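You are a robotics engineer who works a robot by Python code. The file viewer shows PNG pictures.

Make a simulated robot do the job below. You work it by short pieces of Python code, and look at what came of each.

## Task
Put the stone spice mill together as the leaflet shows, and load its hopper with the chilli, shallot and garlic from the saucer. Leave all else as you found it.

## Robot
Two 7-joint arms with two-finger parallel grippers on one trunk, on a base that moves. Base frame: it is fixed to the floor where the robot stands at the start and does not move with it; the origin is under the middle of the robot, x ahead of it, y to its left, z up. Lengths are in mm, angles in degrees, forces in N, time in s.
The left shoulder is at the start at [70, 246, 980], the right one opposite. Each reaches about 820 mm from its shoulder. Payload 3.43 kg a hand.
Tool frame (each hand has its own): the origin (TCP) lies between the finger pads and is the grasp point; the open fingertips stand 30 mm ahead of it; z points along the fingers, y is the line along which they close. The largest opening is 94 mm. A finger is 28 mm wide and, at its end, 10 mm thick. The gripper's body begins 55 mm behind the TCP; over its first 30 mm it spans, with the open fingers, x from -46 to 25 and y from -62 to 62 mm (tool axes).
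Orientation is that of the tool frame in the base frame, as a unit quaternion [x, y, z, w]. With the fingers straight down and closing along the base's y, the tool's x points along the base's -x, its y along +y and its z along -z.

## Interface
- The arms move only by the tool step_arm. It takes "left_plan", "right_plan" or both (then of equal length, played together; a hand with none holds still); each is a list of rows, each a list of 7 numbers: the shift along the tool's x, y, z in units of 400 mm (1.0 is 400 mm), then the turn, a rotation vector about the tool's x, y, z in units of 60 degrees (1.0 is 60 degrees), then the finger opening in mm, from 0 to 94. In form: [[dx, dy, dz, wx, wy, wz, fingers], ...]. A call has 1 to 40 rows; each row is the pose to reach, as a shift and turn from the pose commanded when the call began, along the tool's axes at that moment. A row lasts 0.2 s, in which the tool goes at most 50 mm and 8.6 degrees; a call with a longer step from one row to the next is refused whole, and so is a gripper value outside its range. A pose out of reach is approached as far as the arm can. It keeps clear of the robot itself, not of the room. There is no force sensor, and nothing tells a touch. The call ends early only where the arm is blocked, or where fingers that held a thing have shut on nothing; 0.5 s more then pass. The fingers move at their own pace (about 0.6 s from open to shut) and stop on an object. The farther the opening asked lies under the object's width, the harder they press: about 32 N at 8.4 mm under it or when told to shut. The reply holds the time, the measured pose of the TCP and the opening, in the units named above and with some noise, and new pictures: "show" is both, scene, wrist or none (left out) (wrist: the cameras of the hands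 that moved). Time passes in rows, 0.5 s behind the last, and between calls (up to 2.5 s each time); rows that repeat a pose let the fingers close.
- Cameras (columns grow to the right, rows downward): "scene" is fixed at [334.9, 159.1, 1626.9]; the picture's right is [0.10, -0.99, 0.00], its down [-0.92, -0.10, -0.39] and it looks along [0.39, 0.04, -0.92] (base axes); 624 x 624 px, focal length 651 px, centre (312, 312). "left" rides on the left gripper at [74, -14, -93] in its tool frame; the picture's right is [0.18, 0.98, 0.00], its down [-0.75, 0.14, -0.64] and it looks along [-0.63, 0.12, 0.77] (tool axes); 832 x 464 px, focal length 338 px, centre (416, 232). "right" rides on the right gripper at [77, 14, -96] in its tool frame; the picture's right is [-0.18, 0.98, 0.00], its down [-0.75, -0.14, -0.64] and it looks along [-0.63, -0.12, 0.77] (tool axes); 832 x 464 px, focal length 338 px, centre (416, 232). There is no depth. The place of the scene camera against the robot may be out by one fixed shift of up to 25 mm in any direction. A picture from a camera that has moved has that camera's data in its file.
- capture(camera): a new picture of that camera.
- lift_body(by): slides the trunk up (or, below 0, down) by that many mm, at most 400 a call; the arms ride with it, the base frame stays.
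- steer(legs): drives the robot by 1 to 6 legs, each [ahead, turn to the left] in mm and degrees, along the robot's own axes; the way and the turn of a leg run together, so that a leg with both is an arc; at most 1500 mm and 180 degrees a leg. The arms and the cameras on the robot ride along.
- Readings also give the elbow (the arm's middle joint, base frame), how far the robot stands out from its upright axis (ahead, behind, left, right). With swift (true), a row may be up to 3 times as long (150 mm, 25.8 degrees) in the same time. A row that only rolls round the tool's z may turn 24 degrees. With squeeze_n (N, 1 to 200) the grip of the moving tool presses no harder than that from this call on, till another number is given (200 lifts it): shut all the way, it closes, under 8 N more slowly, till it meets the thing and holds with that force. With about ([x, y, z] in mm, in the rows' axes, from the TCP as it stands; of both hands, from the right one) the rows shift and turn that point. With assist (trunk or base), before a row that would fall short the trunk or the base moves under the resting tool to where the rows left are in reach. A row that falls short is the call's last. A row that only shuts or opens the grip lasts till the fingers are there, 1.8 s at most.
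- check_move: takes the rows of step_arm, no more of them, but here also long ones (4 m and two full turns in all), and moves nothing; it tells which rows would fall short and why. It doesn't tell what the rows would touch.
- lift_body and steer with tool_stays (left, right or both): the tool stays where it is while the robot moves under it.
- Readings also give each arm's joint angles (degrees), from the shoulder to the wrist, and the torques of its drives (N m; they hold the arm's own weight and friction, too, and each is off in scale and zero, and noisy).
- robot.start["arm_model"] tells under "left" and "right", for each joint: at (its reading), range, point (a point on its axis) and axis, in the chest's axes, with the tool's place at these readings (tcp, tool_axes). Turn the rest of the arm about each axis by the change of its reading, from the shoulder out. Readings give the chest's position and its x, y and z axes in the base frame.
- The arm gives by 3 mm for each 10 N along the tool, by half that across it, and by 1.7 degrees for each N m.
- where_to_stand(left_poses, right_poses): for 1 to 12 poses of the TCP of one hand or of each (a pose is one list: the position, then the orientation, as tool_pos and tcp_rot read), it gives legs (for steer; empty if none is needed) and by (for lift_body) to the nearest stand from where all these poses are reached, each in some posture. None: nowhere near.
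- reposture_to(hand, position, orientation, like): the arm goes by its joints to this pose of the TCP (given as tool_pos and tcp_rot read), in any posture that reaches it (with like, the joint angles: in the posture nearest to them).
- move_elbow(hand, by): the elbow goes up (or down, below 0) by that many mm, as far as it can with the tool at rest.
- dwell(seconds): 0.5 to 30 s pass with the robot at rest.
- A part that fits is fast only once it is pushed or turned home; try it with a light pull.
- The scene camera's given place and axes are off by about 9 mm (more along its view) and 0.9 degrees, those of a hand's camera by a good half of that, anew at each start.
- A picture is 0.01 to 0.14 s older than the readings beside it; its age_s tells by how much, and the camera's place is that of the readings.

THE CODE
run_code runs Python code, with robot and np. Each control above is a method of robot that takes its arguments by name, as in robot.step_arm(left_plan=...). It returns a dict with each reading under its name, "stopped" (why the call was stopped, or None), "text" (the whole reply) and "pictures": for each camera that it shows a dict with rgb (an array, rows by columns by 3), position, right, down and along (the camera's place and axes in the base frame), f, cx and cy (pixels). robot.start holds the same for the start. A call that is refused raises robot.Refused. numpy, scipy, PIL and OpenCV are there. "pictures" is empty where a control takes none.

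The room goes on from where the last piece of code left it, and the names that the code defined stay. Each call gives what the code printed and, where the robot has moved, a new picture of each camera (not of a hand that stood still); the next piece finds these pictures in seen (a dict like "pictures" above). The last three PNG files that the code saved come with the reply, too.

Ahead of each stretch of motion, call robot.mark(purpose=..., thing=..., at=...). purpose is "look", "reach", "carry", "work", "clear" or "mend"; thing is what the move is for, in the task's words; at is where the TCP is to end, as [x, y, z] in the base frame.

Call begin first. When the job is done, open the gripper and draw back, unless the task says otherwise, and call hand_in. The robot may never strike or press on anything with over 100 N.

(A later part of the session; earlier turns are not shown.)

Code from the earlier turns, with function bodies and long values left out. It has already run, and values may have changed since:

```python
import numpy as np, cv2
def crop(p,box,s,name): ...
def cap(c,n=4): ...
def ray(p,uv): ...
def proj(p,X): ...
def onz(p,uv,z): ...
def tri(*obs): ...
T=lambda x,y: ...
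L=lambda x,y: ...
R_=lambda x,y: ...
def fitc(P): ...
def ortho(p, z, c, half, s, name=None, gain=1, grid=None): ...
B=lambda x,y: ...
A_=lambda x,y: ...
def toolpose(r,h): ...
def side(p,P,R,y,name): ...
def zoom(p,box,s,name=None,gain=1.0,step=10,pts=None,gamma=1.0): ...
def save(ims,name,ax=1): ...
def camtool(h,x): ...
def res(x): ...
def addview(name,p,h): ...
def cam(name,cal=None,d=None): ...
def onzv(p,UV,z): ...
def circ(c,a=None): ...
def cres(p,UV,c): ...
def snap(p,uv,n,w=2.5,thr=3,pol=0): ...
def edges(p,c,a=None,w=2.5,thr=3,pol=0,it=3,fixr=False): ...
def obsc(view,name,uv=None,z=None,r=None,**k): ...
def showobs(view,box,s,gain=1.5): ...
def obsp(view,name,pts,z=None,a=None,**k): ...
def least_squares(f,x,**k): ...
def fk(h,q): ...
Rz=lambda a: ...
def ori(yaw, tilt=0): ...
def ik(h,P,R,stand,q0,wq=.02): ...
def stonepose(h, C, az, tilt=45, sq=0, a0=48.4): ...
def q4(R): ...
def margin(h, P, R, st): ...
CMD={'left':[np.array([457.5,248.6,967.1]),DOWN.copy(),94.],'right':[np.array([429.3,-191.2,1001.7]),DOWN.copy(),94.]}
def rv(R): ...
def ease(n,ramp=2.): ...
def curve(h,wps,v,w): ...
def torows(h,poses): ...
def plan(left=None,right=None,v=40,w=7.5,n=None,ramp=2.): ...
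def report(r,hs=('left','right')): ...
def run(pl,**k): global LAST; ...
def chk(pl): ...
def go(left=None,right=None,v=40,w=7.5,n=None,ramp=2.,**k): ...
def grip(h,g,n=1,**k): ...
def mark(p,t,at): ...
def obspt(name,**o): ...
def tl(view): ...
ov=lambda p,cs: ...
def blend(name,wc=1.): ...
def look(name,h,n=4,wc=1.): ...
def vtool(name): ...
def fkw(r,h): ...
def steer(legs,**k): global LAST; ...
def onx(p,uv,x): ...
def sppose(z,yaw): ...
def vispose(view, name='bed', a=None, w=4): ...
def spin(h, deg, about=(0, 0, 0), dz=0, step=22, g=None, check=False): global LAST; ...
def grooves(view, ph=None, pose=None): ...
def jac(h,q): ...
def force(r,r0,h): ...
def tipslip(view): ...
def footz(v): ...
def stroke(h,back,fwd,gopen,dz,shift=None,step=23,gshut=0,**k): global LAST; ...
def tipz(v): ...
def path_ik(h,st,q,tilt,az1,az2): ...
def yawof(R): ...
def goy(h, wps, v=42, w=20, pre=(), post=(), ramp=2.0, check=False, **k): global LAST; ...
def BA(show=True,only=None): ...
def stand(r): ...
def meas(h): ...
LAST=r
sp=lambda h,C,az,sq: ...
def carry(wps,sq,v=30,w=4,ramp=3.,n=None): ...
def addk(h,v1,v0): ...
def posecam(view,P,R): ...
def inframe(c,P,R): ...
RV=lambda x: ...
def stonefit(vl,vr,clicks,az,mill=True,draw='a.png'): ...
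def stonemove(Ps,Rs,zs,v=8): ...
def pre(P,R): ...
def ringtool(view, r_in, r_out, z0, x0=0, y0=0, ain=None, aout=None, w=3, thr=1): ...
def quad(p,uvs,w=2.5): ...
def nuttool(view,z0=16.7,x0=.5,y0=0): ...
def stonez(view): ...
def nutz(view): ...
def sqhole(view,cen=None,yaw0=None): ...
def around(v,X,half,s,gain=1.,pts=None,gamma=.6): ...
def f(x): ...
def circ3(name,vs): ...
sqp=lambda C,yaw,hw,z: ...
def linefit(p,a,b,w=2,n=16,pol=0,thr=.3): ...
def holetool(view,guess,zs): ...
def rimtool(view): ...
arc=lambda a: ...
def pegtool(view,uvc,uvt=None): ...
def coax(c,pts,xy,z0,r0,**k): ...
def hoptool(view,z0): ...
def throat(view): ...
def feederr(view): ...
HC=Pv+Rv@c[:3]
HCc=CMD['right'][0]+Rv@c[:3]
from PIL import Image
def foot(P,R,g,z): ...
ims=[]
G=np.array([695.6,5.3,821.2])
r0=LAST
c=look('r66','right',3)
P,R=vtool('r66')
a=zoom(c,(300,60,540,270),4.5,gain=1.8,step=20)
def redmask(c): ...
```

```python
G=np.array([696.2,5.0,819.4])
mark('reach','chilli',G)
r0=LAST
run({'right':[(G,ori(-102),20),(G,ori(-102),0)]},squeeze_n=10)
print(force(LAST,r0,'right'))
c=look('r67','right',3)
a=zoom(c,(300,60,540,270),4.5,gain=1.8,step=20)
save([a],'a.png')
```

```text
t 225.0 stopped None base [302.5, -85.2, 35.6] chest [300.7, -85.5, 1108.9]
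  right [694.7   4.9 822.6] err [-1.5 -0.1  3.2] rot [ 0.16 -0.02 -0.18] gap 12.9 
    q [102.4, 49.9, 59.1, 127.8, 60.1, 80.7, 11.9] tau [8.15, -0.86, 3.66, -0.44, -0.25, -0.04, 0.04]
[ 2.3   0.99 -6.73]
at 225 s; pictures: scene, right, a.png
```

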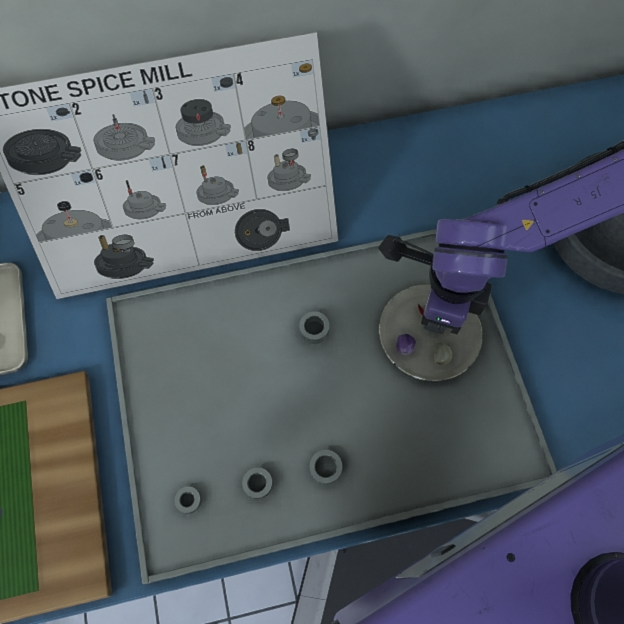

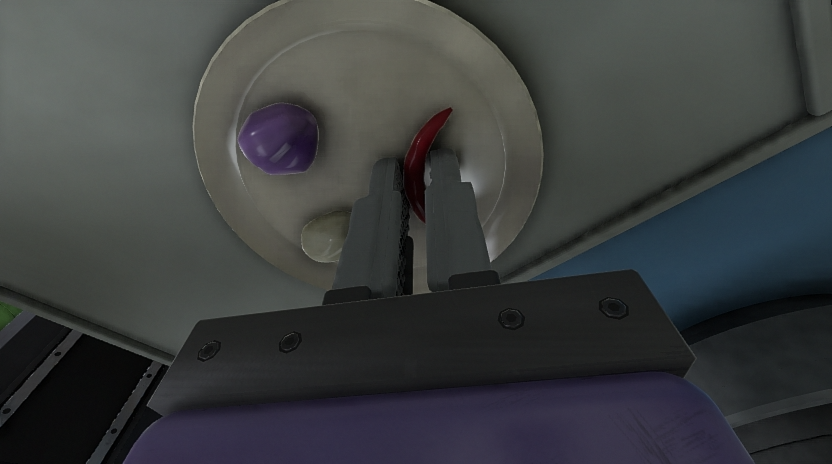

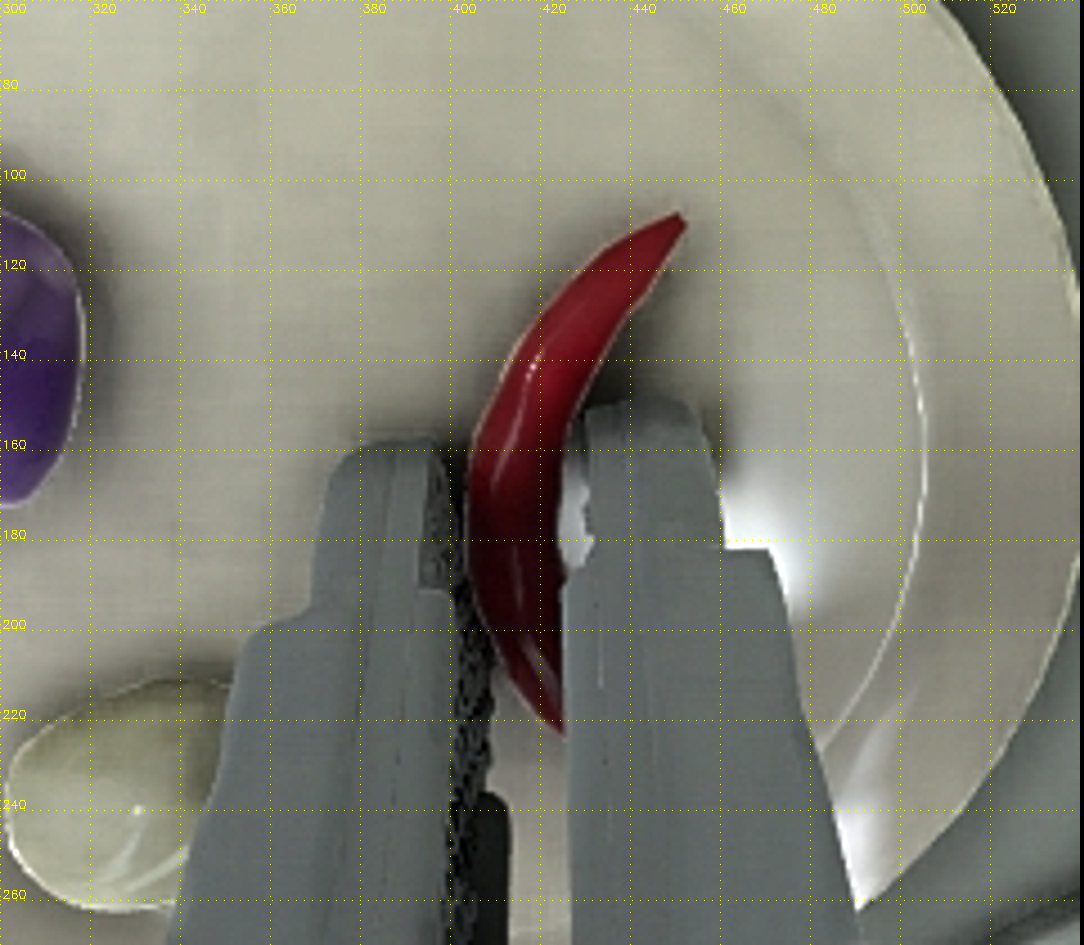

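```python
Rh=ori(-102)
T=np.array([HCc[0],HCc[1],1008.])-7*Rh[:,1];T[2]=1008
print(HCc,T)
pl=plan(right=[(np.array([696,5,865.]),None,0),(np.array([765,-120,985.]),None,0),(np.array([830,-265,1028.]),None,0),(T,None,0)],v=40)
t=chk(pl);print(t)
mark('carry','chilli',[T[0],T[1],962])
run(pl)
c=look('r68','right',3)
def circ(c0,r,z,n=90):
    a=np.linspace(0,2*np.pi,n,endpoint=False);return np.stack([c0[0]+r*np.cos(a),c0[1]+r*np.sin(a),np.full(n,z)],1)
a=zoom(c,(250,20,590,300),3.5,gain=1.6,step=20,pts=[proj(c,circ(HC,40.7,960.5)),proj(c,circ(HC,43.7,960.5))])
save([a],'a.png')
```

```text
[ 884.41 -308.48  961.1 ] [ 877.56 -307.02 1008.  ]
14 rows: every row is in reach
{'stopped': None, 'text': 'every row is in reach', 'every row is in reach': '', 'pictures': {}}
t 228.3 stopped None base [302.5, -85.2, 35.6] chest [300.7, -87.0, 1111.3]
  right [ 875.  -307.6 1008.9] err [-2.56 -0.58  0.9 ] rot [ 0.02  0.16 -0.18] gap 11.9 
    q [123.3, 107.3, 78.0, 114.6, 30.4, 146.9, -93.1] tau [4.6, -7.16, 7.57, 0.54, 0.09, -0.07, 0.14]
at 228 s; pictures: scene, right, a.png
```

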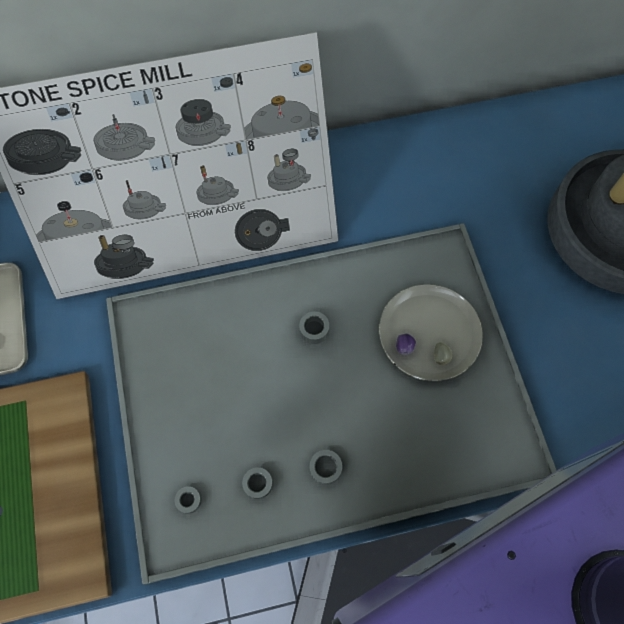

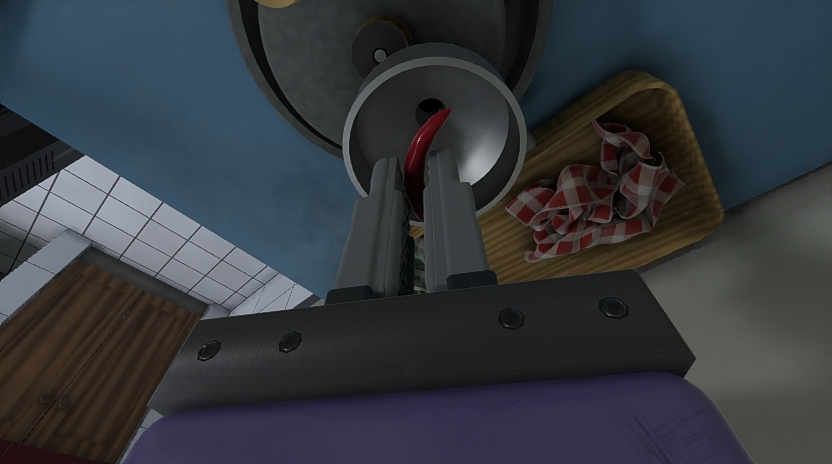

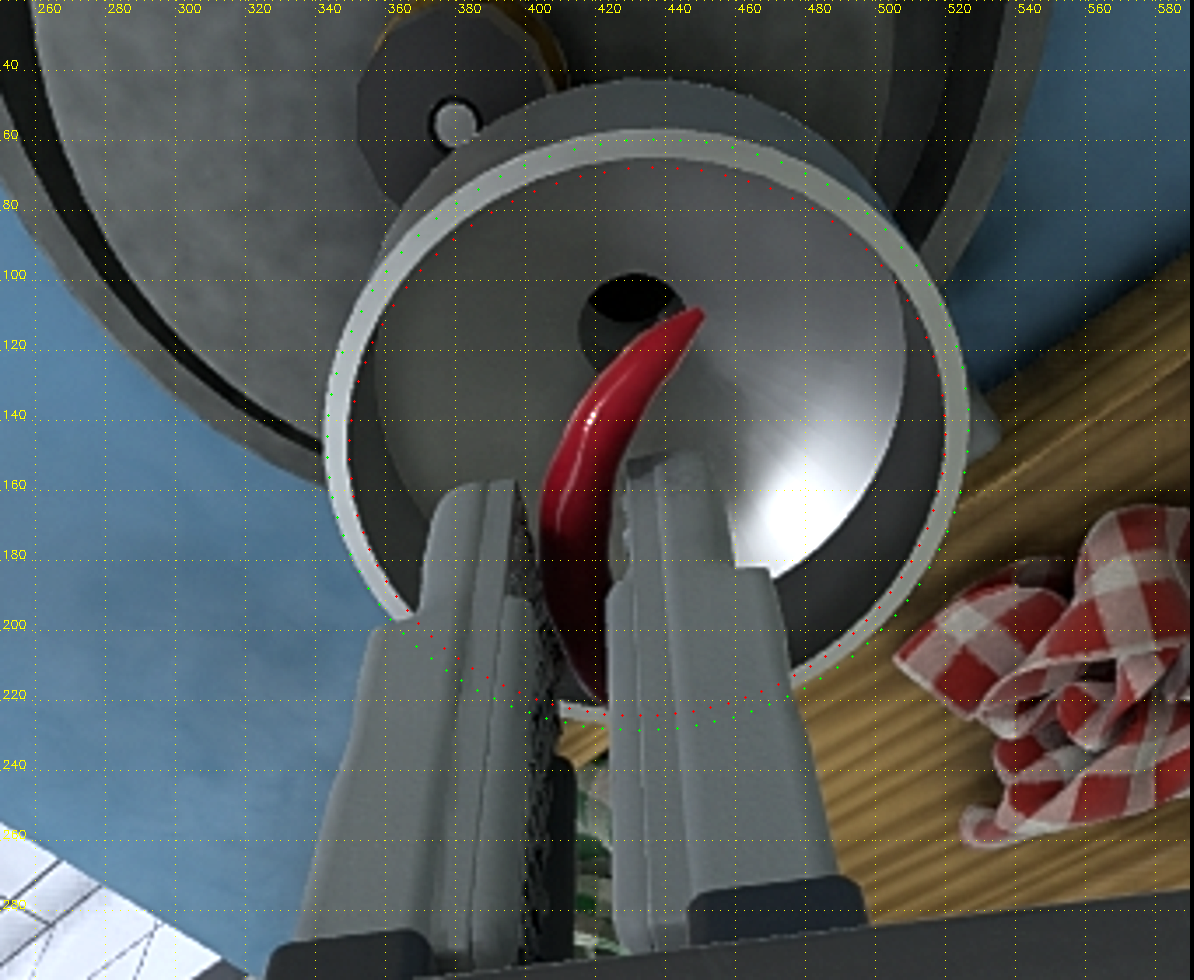

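```python
P,R=vtool('r68');print(P,HC)
print(R.T@(np.array([HC[0],HC[1],960.5])-P))
ct=tl('r68')
print(onz(ct,(451,109),25.5))
pts=np.array([(435,65),(349.5,145),(520,140),(370,94),(500,92),(506,188),(357,178)],float)
X=np.array([onz(ct,p,48.) for p in pts]);print(X)
A=np.c_[2*X[:,:2],np.ones(len(X))];s=np.linalg.lstsq(A,(X[:,:2]**2).sum(1),rcond=None)[0];print(s[:2],np.sqrt(s[2]+s[0]**2+s[1]**2))
```

```text
[ 876.03 -307.77 1008.84] [ 883.65 -308.65  960.5 ]
[ 0.78  7.73 48.32]
[31.55 17.82 25.5 ]
[[ 42.15  14.26  48.  ]
 [ 15.19 -30.5   48.  ]
 [  3.14  48.28  48.  ]
 [ 35.95 -14.71  48.  ]
 [ 26.65  39.79  48.  ]
 [-22.16  41.42  48.  ]
 [ -2.6  -32.25  48.  ]]
[1.76 7.92] 40.7106519436651
at 228 s; pictures: none, as the robot has not moved
```

```python
T2=CMD['right'][0]+Rh@np.array([2.,0.5,0]);T2[2]=961.5
mark('carry','chilli',T2)
r0=LAST
go(right=[(T2,None,0)],v=20)
print(force(LAST,r0,'right'))
mark('clear','chilli',T2)
grip('right',21)
c=look('r69','right',3)
a=zoom(c,(250,40,590,320),3.5,gain=1.6,step=20)
save([a],'a.png')
```

```text
t 229.8 stopped None base [302.5, -85.2, 35.6] chest [300.6, -87.1, 1111.3]
  right [ 875.1 -307.3  960.3] err [-3.37 -2.13 -1.2 ] rot [ 0.    0.   -0.18] gap 11.9 
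    q [126.6, 110.5, 68.2, 116.3, 33.4, 136.2, -85.9] tau [3.94, -7.44, 7.77, 1.2, 0.06, -0.09, 0.09]
[-0.75  1.05 -0.2 ]
t 230.3 stopped None base [302.5, -85.2, 35.6] chest [300.6, -87.1, 1111.3]
  right [ 875.1 -307.4  960.1] err [-3.37 -2.23 -1.4 ] rot [ 0.    0.   -0.18] gap 20.8 
    q [126.6, 110.5, 68.1, 116.3, 33.4, 136.2, -85.9] tau [4.17, -8.03, 8.07, 0.82, 0.1, 0.03, 0.08]
at 230 s; pictures: scene, right, a.png
```

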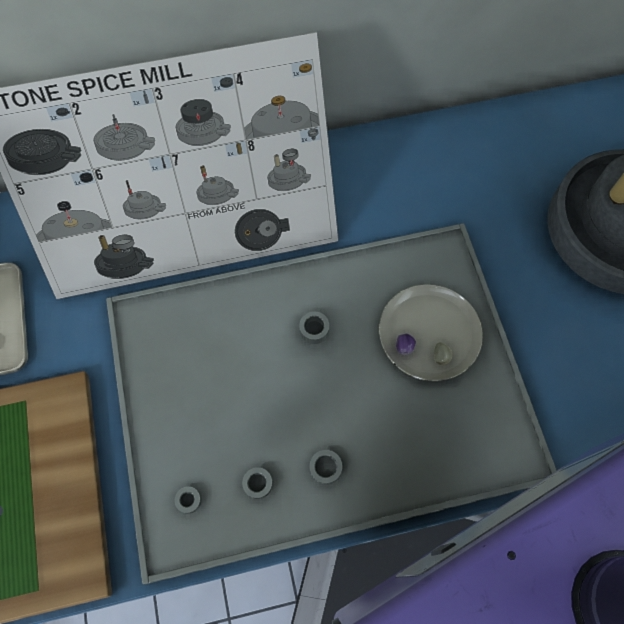

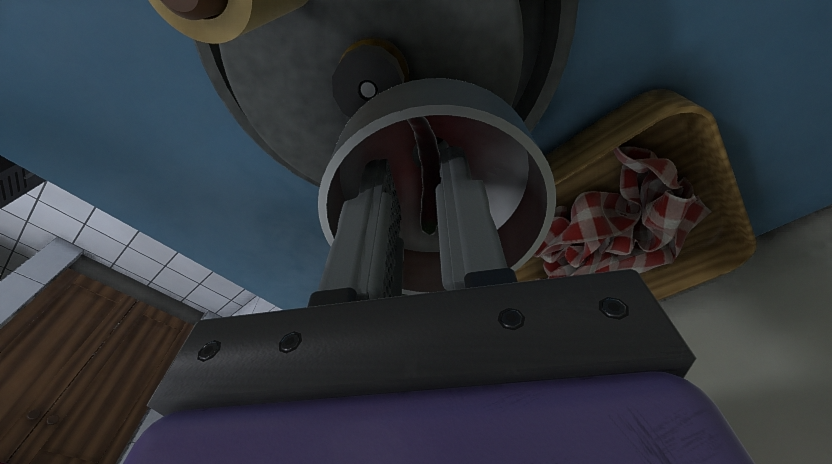

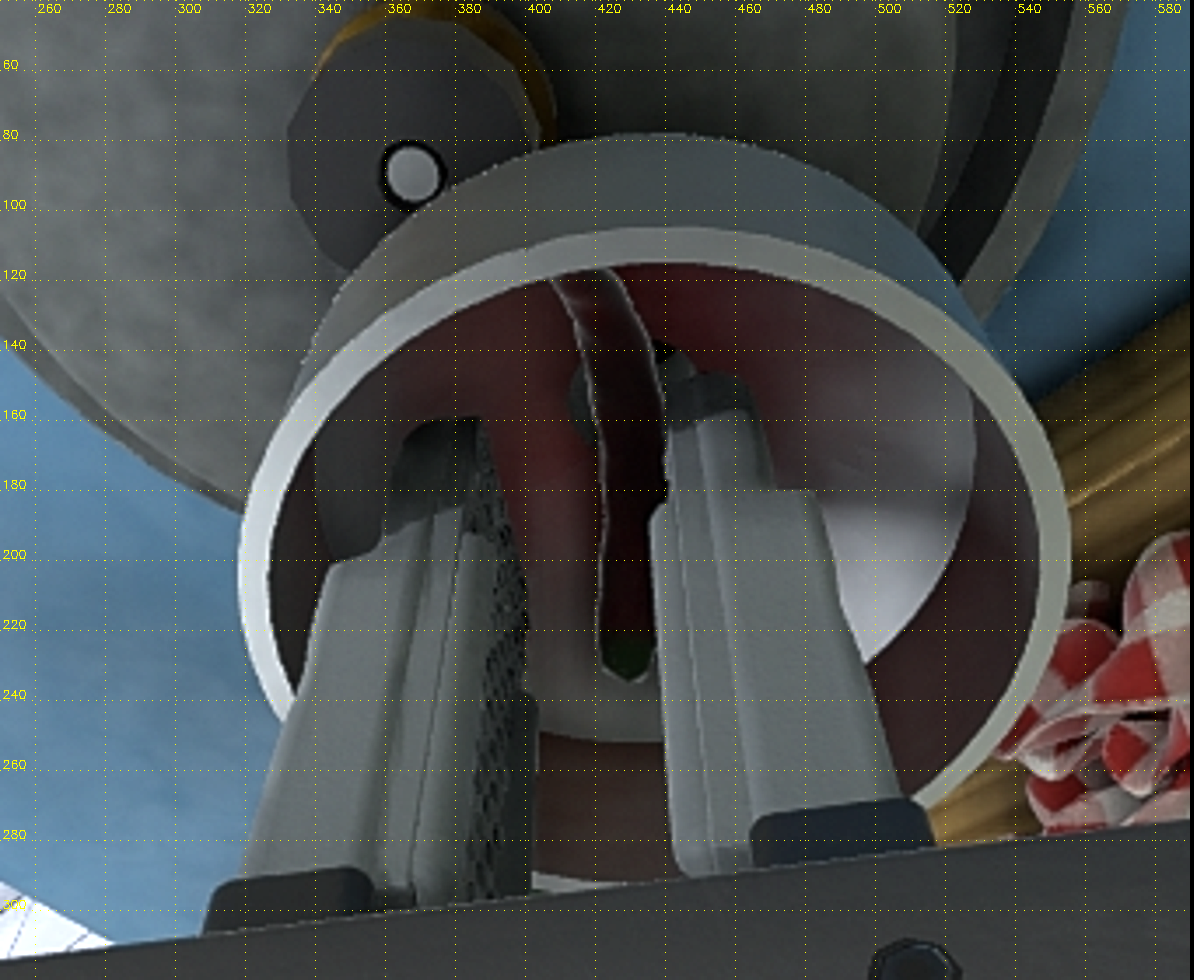

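```python
look('s69','scene',4)
def pmask(c):
    r=cv2.GaussianBlur(c['rgb'].astype(np.float32),(0,0),0.6);m=((r[...,2]>1.18*r[...,1])&(r[...,0]>1.08*r[...,1])).astype(np.uint8)
    u=proj(c,np.array([653,46,803.]))
    n,l=cv2.connectedComponents(m)
    w=l[int(u[1])-6:int(u[1])+7,int(u[0])-6:int(u[0])+7].ravel();k=np.bincount(w[w>0]).argmax()
    pts=np.argwhere(l==k)[:,::-1].astype(np.int32);o=np.zeros_like(m);cv2.fillConvexPoly(o,cv2.convexHull(pts),1);return o
g=np.stack(np.meshgrid(np.arange(625,685,.7),np.arange(20,75,.7),np.arange(785,825,.7),indexing='ij'),-1).reshape(-1,3)
keep=np.ones(len(g),bool)
for v in('r65','r66','r54','r23','r48'):
    cc=cam(v);m=pmask(cc);u=proj(cc,g).astype(int);keep&=m[np.clip(u[:,1],0,m.shape[0]-1),np.clip(u[:,0],0,m.shape[1]-1)]>0
S=g[keep];print(S.mean(0),S.min(0),S.max(0))
for az in range(0,180,15):
    d=np.array([np.cos(np.radians(az)),np.sin(np.radians(az)),0]);q=S@d;print(az,round(q.max()-q.min(),1))
ims=[]
for v in('r65','r66','r54','r23','r48','s69'):
    cc=cam(v);ims.append(ortho(cc,800,(650,22),50,4,gain=1.8,grid=20))
Image.fromarray(np.vstack([np.hstack(ims[:3]),np.hstack(ims[3:])])).save('b.png')
c=look('r70','right',3)
a=zoom(c,(300,70,570,300),3.5,gain=2.2,step=20)
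save([a],'a.png')
```

```text
[653.49  48.   797.96] [639.  34. 785.] [668.4  59.9 816.5]
0 29.4
15 28.5
30 28.6
45 28.2
60 27.3
75 25.5
90 25.9
105 27.2
120 27.9
135 29.2
150 30.1
165 30.6
at 230 s; pictures: b.png, a.png
```

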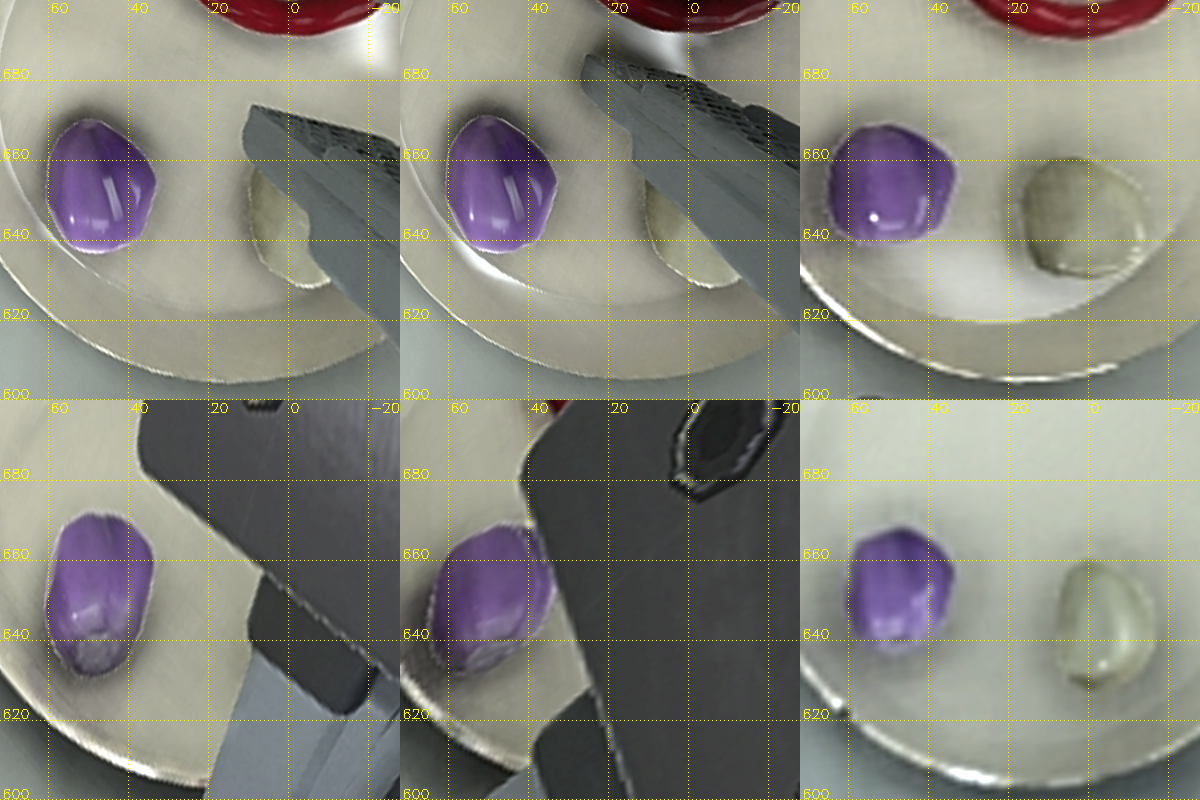

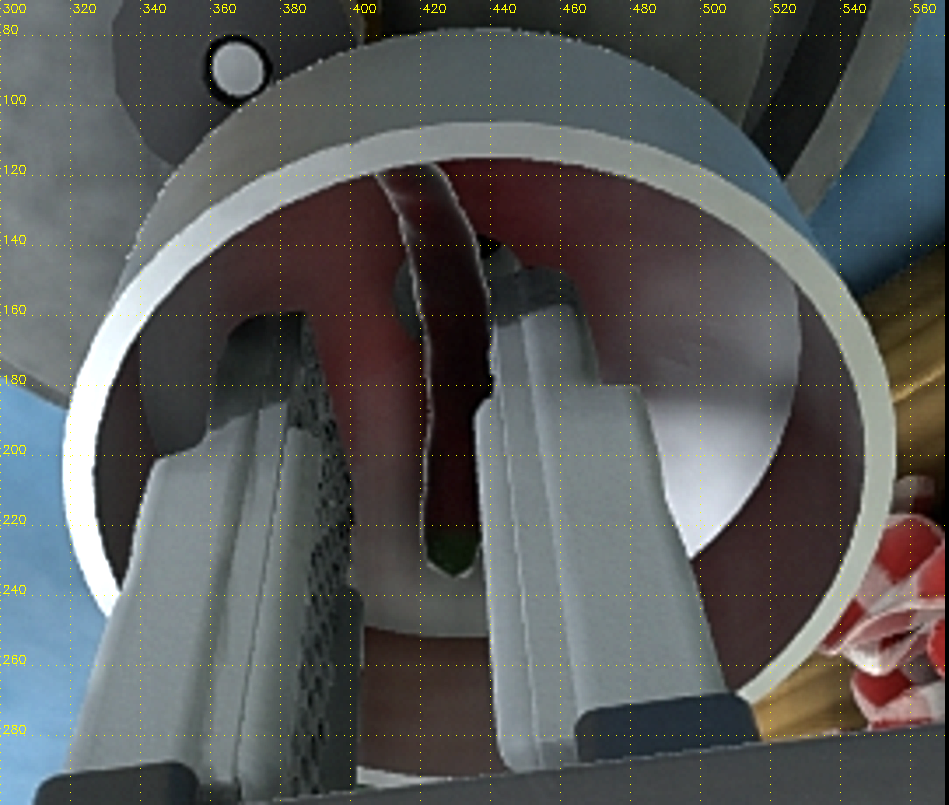

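```python
P0=CMD['right'][0].copy()
Rs=ori(-56);GS=np.array([654.8,47.4,827.5])
pl=plan(right=[(np.array([P0[0],P0[1],1000.]),None,21),(np.array([835,-270,1028.]),ori(-98),24),(np.array([760,-115,985.]),ori(-76),36),(np.array([GS[0]+3,GS[1]-4,885.]),Rs,40),(np.array([GS[0],GS[1],850.]),Rs,40),(GS,Rs,40)],v=36,ramp=3)
for p in pl['right']:print(np.round(p[0],1),round(p[2],1))
chk(pl)
```

```text
[ 878.5 -305.2  967.7] 21.0
[ 878.5 -305.2  985.5] 21.0
[ 871.5 -300.4 1011.7] 21.4
[ 846.2 -280.9 1025.6] 23.1
[ 823.9 -254.5 1027. ] 25.3
[ 807.6 -224.1 1021.3] 28.1
[ 794.2 -192.9 1012.7] 30.8
[ 781.7 -161.9 1002.5] 33.3
[ 768.4 -131.4  991.4] 35.2
[ 752.7 -102.3  980.1] 36.5
[735.6 -73.8 969.2] 37.3
[717.9 -45.8 957.8] 38.1
[700.1 -18.5 945. ] 38.8
[682.6   7.5 929.5] 39.4
[666.7  30.8 908.9] 39.8
[656.9  44.6 878.9] 40.0
[654.8  47.4 850.3] 40.0
[654.8  47.4 833.1] 40.0
[654.8  47.4 827.5] 40.0
19 rows: every row is in reach
at 230 s; pictures: scene
```

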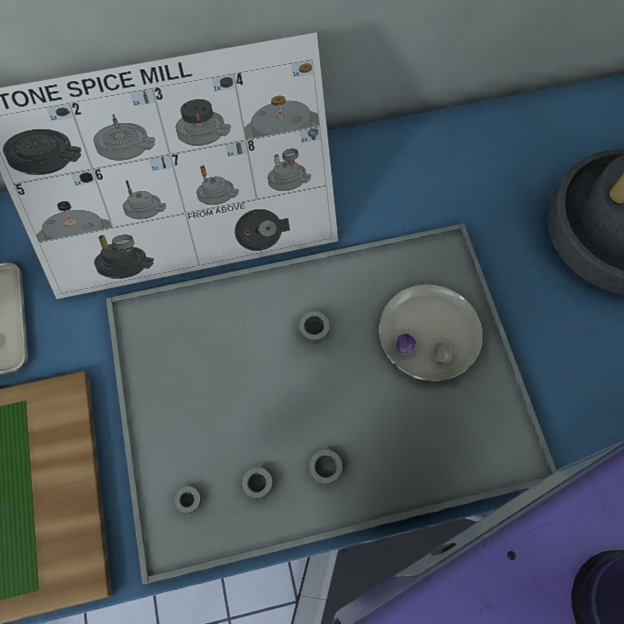

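```python
mark('reach','shallot',GS)
run(pl)
c=look('r71','right',3)
P,R=vtool('r71');print(P)
a=zoom(c,(270,80,570,320),3.8,gain=1.8,step=20)
save([a],'a.png')
```

```text
t 234.6 stopped None base [302.5, -85.2, 35.6] chest [300.6, -86.9, 1111.3]
  right [652.3  46.3 826.8] err [-2.5 -1.1 -0.7] rot [-0.01 -0.26 -0.31] gap 40.9 
    q [101.6, 37.8, 61.7, 125.6, 62.1, 80.1, -24.2] tau [11.43, -0.7, 6.78, 0.02, 0.02, -0.08, 0.1]
[653.21  46.89 826.33]
at 235 s; pictures: scene, right, a.png
```

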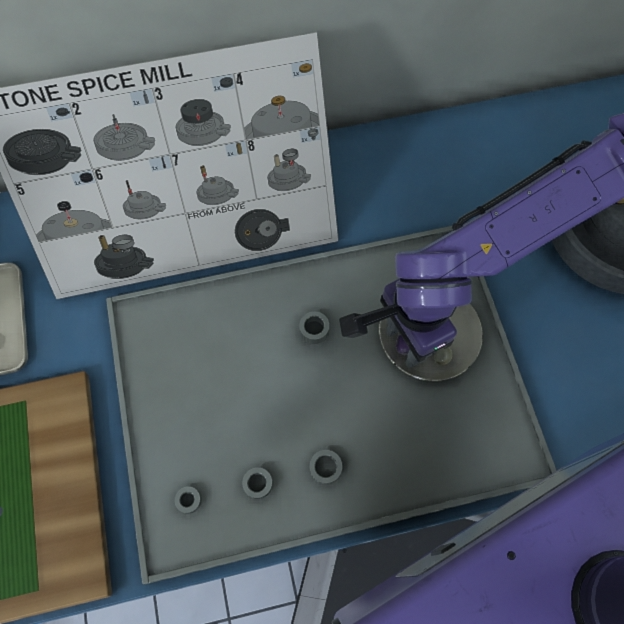

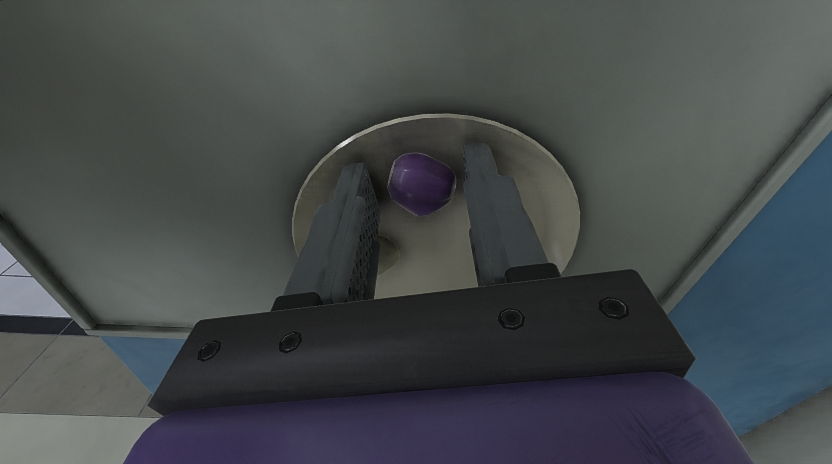

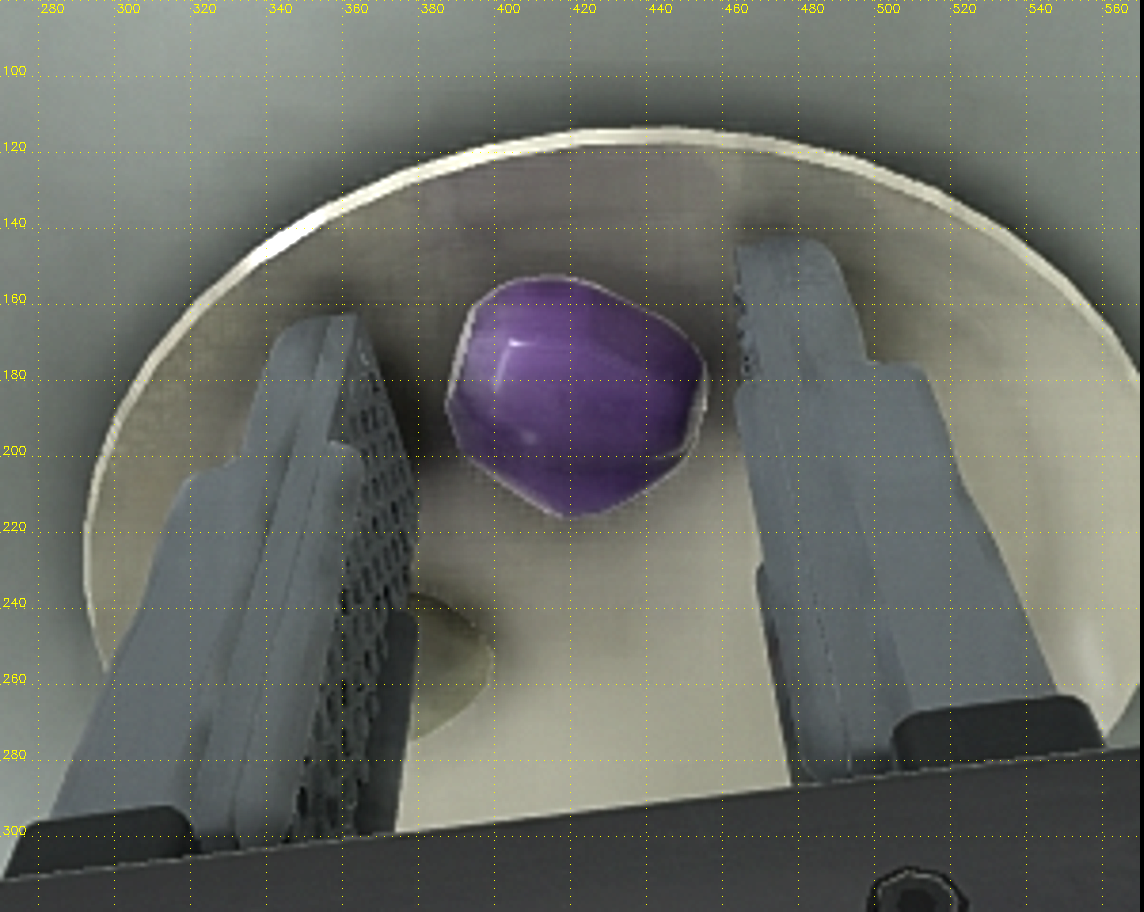

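```python
G=GS+np.array([1.2,0.2,-1.8])
mark('reach','shallot',G)
r0=LAST
run({'right':[(G,Rs,35),(G,Rs,0)]},squeeze_n=10)
print(force(LAST,r0,'right'))
c=look('r72','right',3)
a=zoom(c,(270,80,570,320),3.8,gain=1.8,step=20)
save([a],'a.png')
```

```text
t 235.9 stopped None base [302.5, -85.2, 35.6] chest [300.6, -86.9, 1111.3]
  right [653.9  46.4 823.2] err [-2.1 -1.2 -2.5] rot [-0.01 -0.26 -0.31] gap 29.0 
    q [101.4, 37.9, 61.5, 125.3, 62.0, 79.8, -24.5] tau [11.89, -0.93, 7.4, 0.1, 0.15, 0.01, 0.07]
[-0.51  0.27  1.76]
at 236 s; pictures: scene, right, a.png
```

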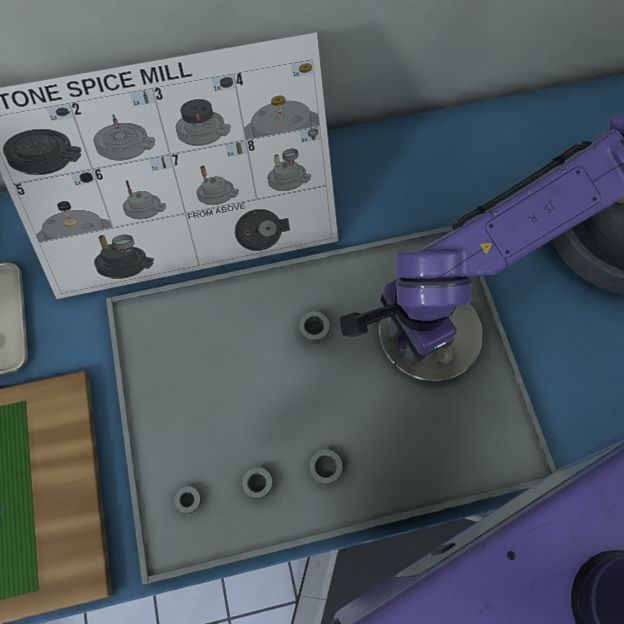

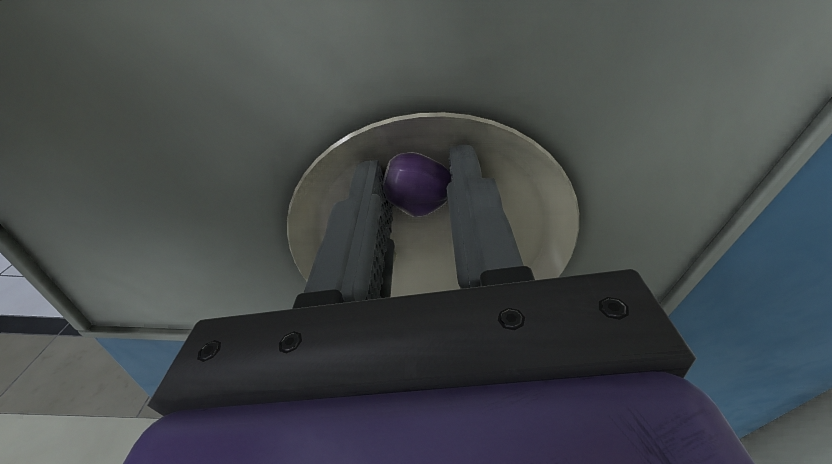

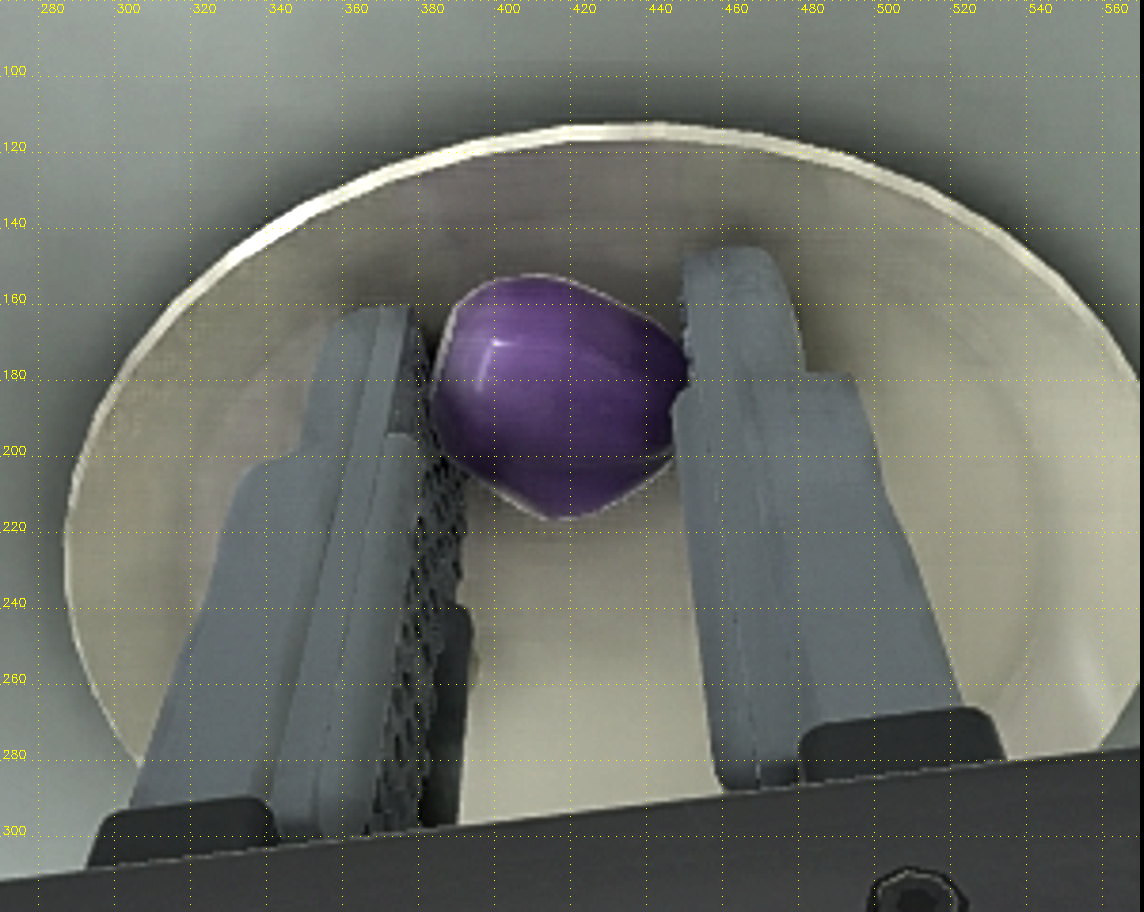

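```python
T=np.array([885.8,-306.6,1008.])
pl=plan(right=[(np.array([656,47.6,868.]),None,0),(np.array([760,-115,988.]),ori(-60),0),(np.array([833,-265,1028.]),ori(-62),0),(T,ori(-62),0)],v=40)
t=chk(pl);assert 'every row' in t['text']
mark('carry','shallot',[T[0],T[1],966])
run(pl)
c=look('r73','right',3);look('s73','scene',4)
a=zoom(c,(250,20,590,300),3.5,gain=1.6,step=20,pts=[proj(c,circ(HC,40.7,960.5)),proj(c,circ(HC,43.7,960.5))])
save([a],'a.png')
P,R=vtool('r73');print(R.T@(np.array([HC[0],HC[1],960.5])-P))
```

```text
16 rows: every row is in reach
t 239.9 stopped None base [302.5, -85.2, 35.6] chest [301.3, -85.6, 1108.9]
  right [ 885.  -307.3 1006.8] err [-0.8 -0.7 -1.2] rot [ 0.22  0.14 -0.16] gap 28.9 
    q [126.8, 106.1, 74.4, 112.5, 29.8, 146.4, -133.5] tau [4.12, -7.83, 8.27, 0.38, 0.02, -0.08, 0.04]
[-0.78 -2.5  46.7 ]
at 240 s; pictures: scene, right, a.png
```

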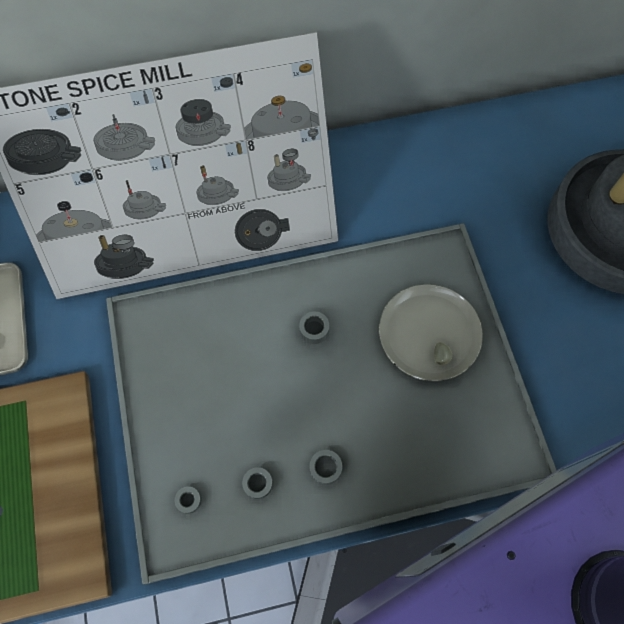

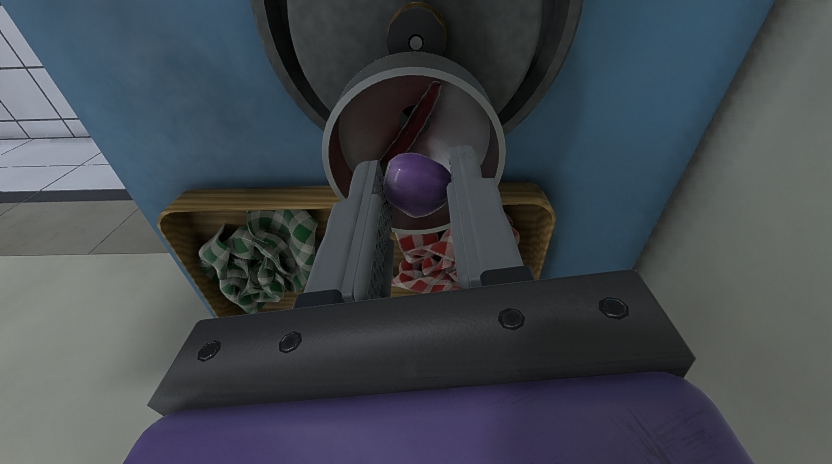

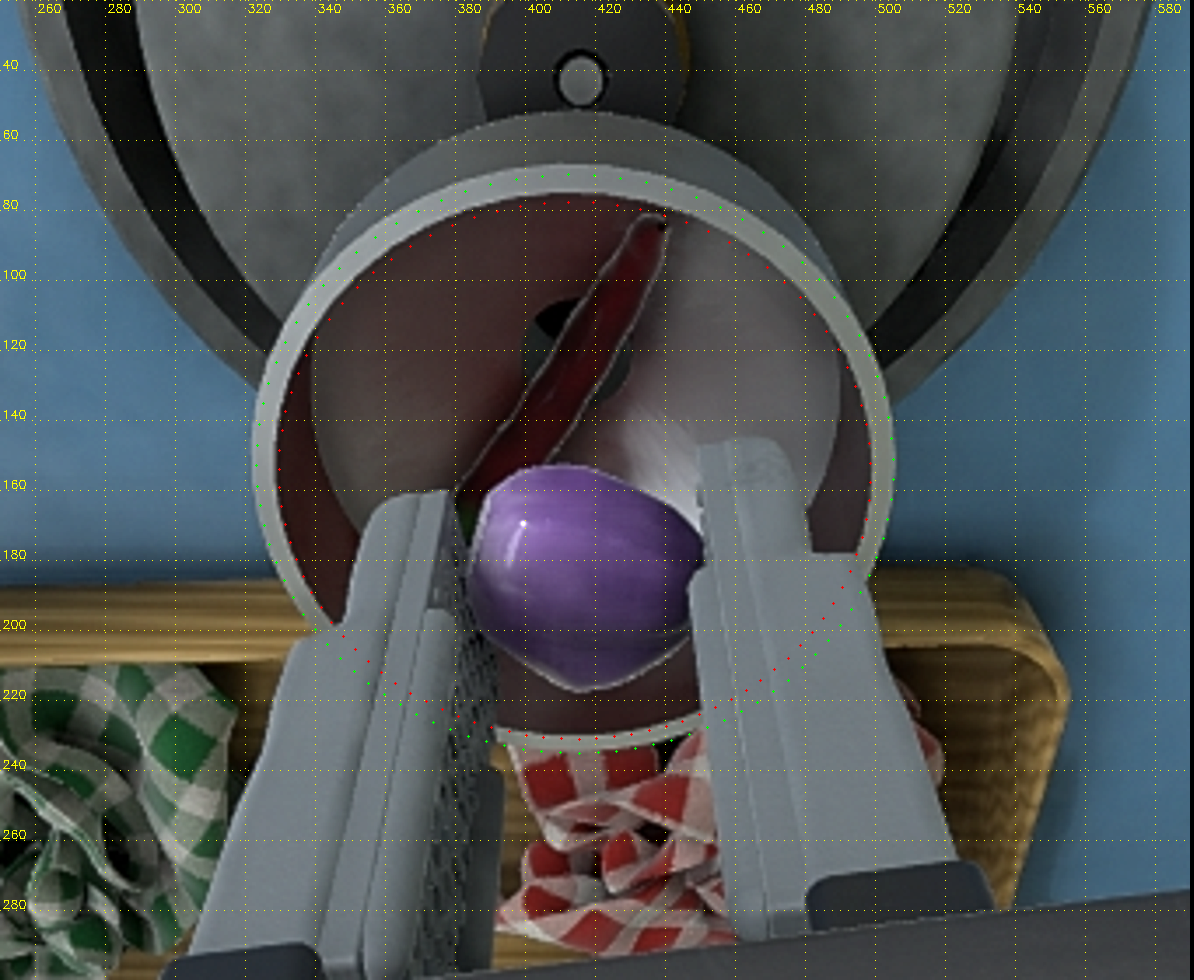

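```python
T2=CMD['right'][0]+CMD['right'][1]@np.array([0.3,-1.8,0]);T2[2]=964
mark('carry','shallot',T2)
r0=LAST
go(right=[(T2,None,0)],v=20)
f=force(LAST,r0,'right');print(f)
mark('clear','shallot',T2)
grip('right',35)
c=look('r74','right',3)
a=zoom(c,(250,40,590,320),3.5,gain=1.6,step=20)
save([a],'a.png')
ims=[]
for v in('r66','r67','r54','r71','s69','s73'):
    cc=cam(v);ims.append(ortho(cc,798,(645,-2),40,5,gain=1.8,grid=10))
Image.fromarray(np.vstack([np.hstack(ims[:3]),np.hstack(ims[3:])])).save('b.png')
```

```text
t 241.2 stopped None base [302.5, -85.2, 35.6] chest [301.3, -85.6, 1108.9]
  right [ 882.6 -308.2  963.9] err [-1.47 -1.02 -0.1 ] rot [ 0.1  -0.06 -0.1 ] gap 28.9 
    q [129.1, 110.0, 66.6, 114.8, 32.2, 137.5, -127.5] tau [4.66, -8.1, 7.78, 1.35, 0.16, -0.06, 0.15]
[-0.21  2.99 -0.42]
t 241.8 stopped None base [302.5, -85.2, 35.6] chest [301.2, -85.5, 1108.9]
  right [ 882.6 -308.1  963.8] err [-1.47 -0.92 -0.2 ] rot [ 0.2  -0.12 -0.1 ] gap 34.9 
    q [129.1, 110.0, 66.6, 114.8, 32.2, 137.5, -127.5] tau [3.63, -8.74, 7.92, 0.82, 0.1, -0.03, 0.12]
at 242 s; pictures: scene, right, a.png, b.png
```

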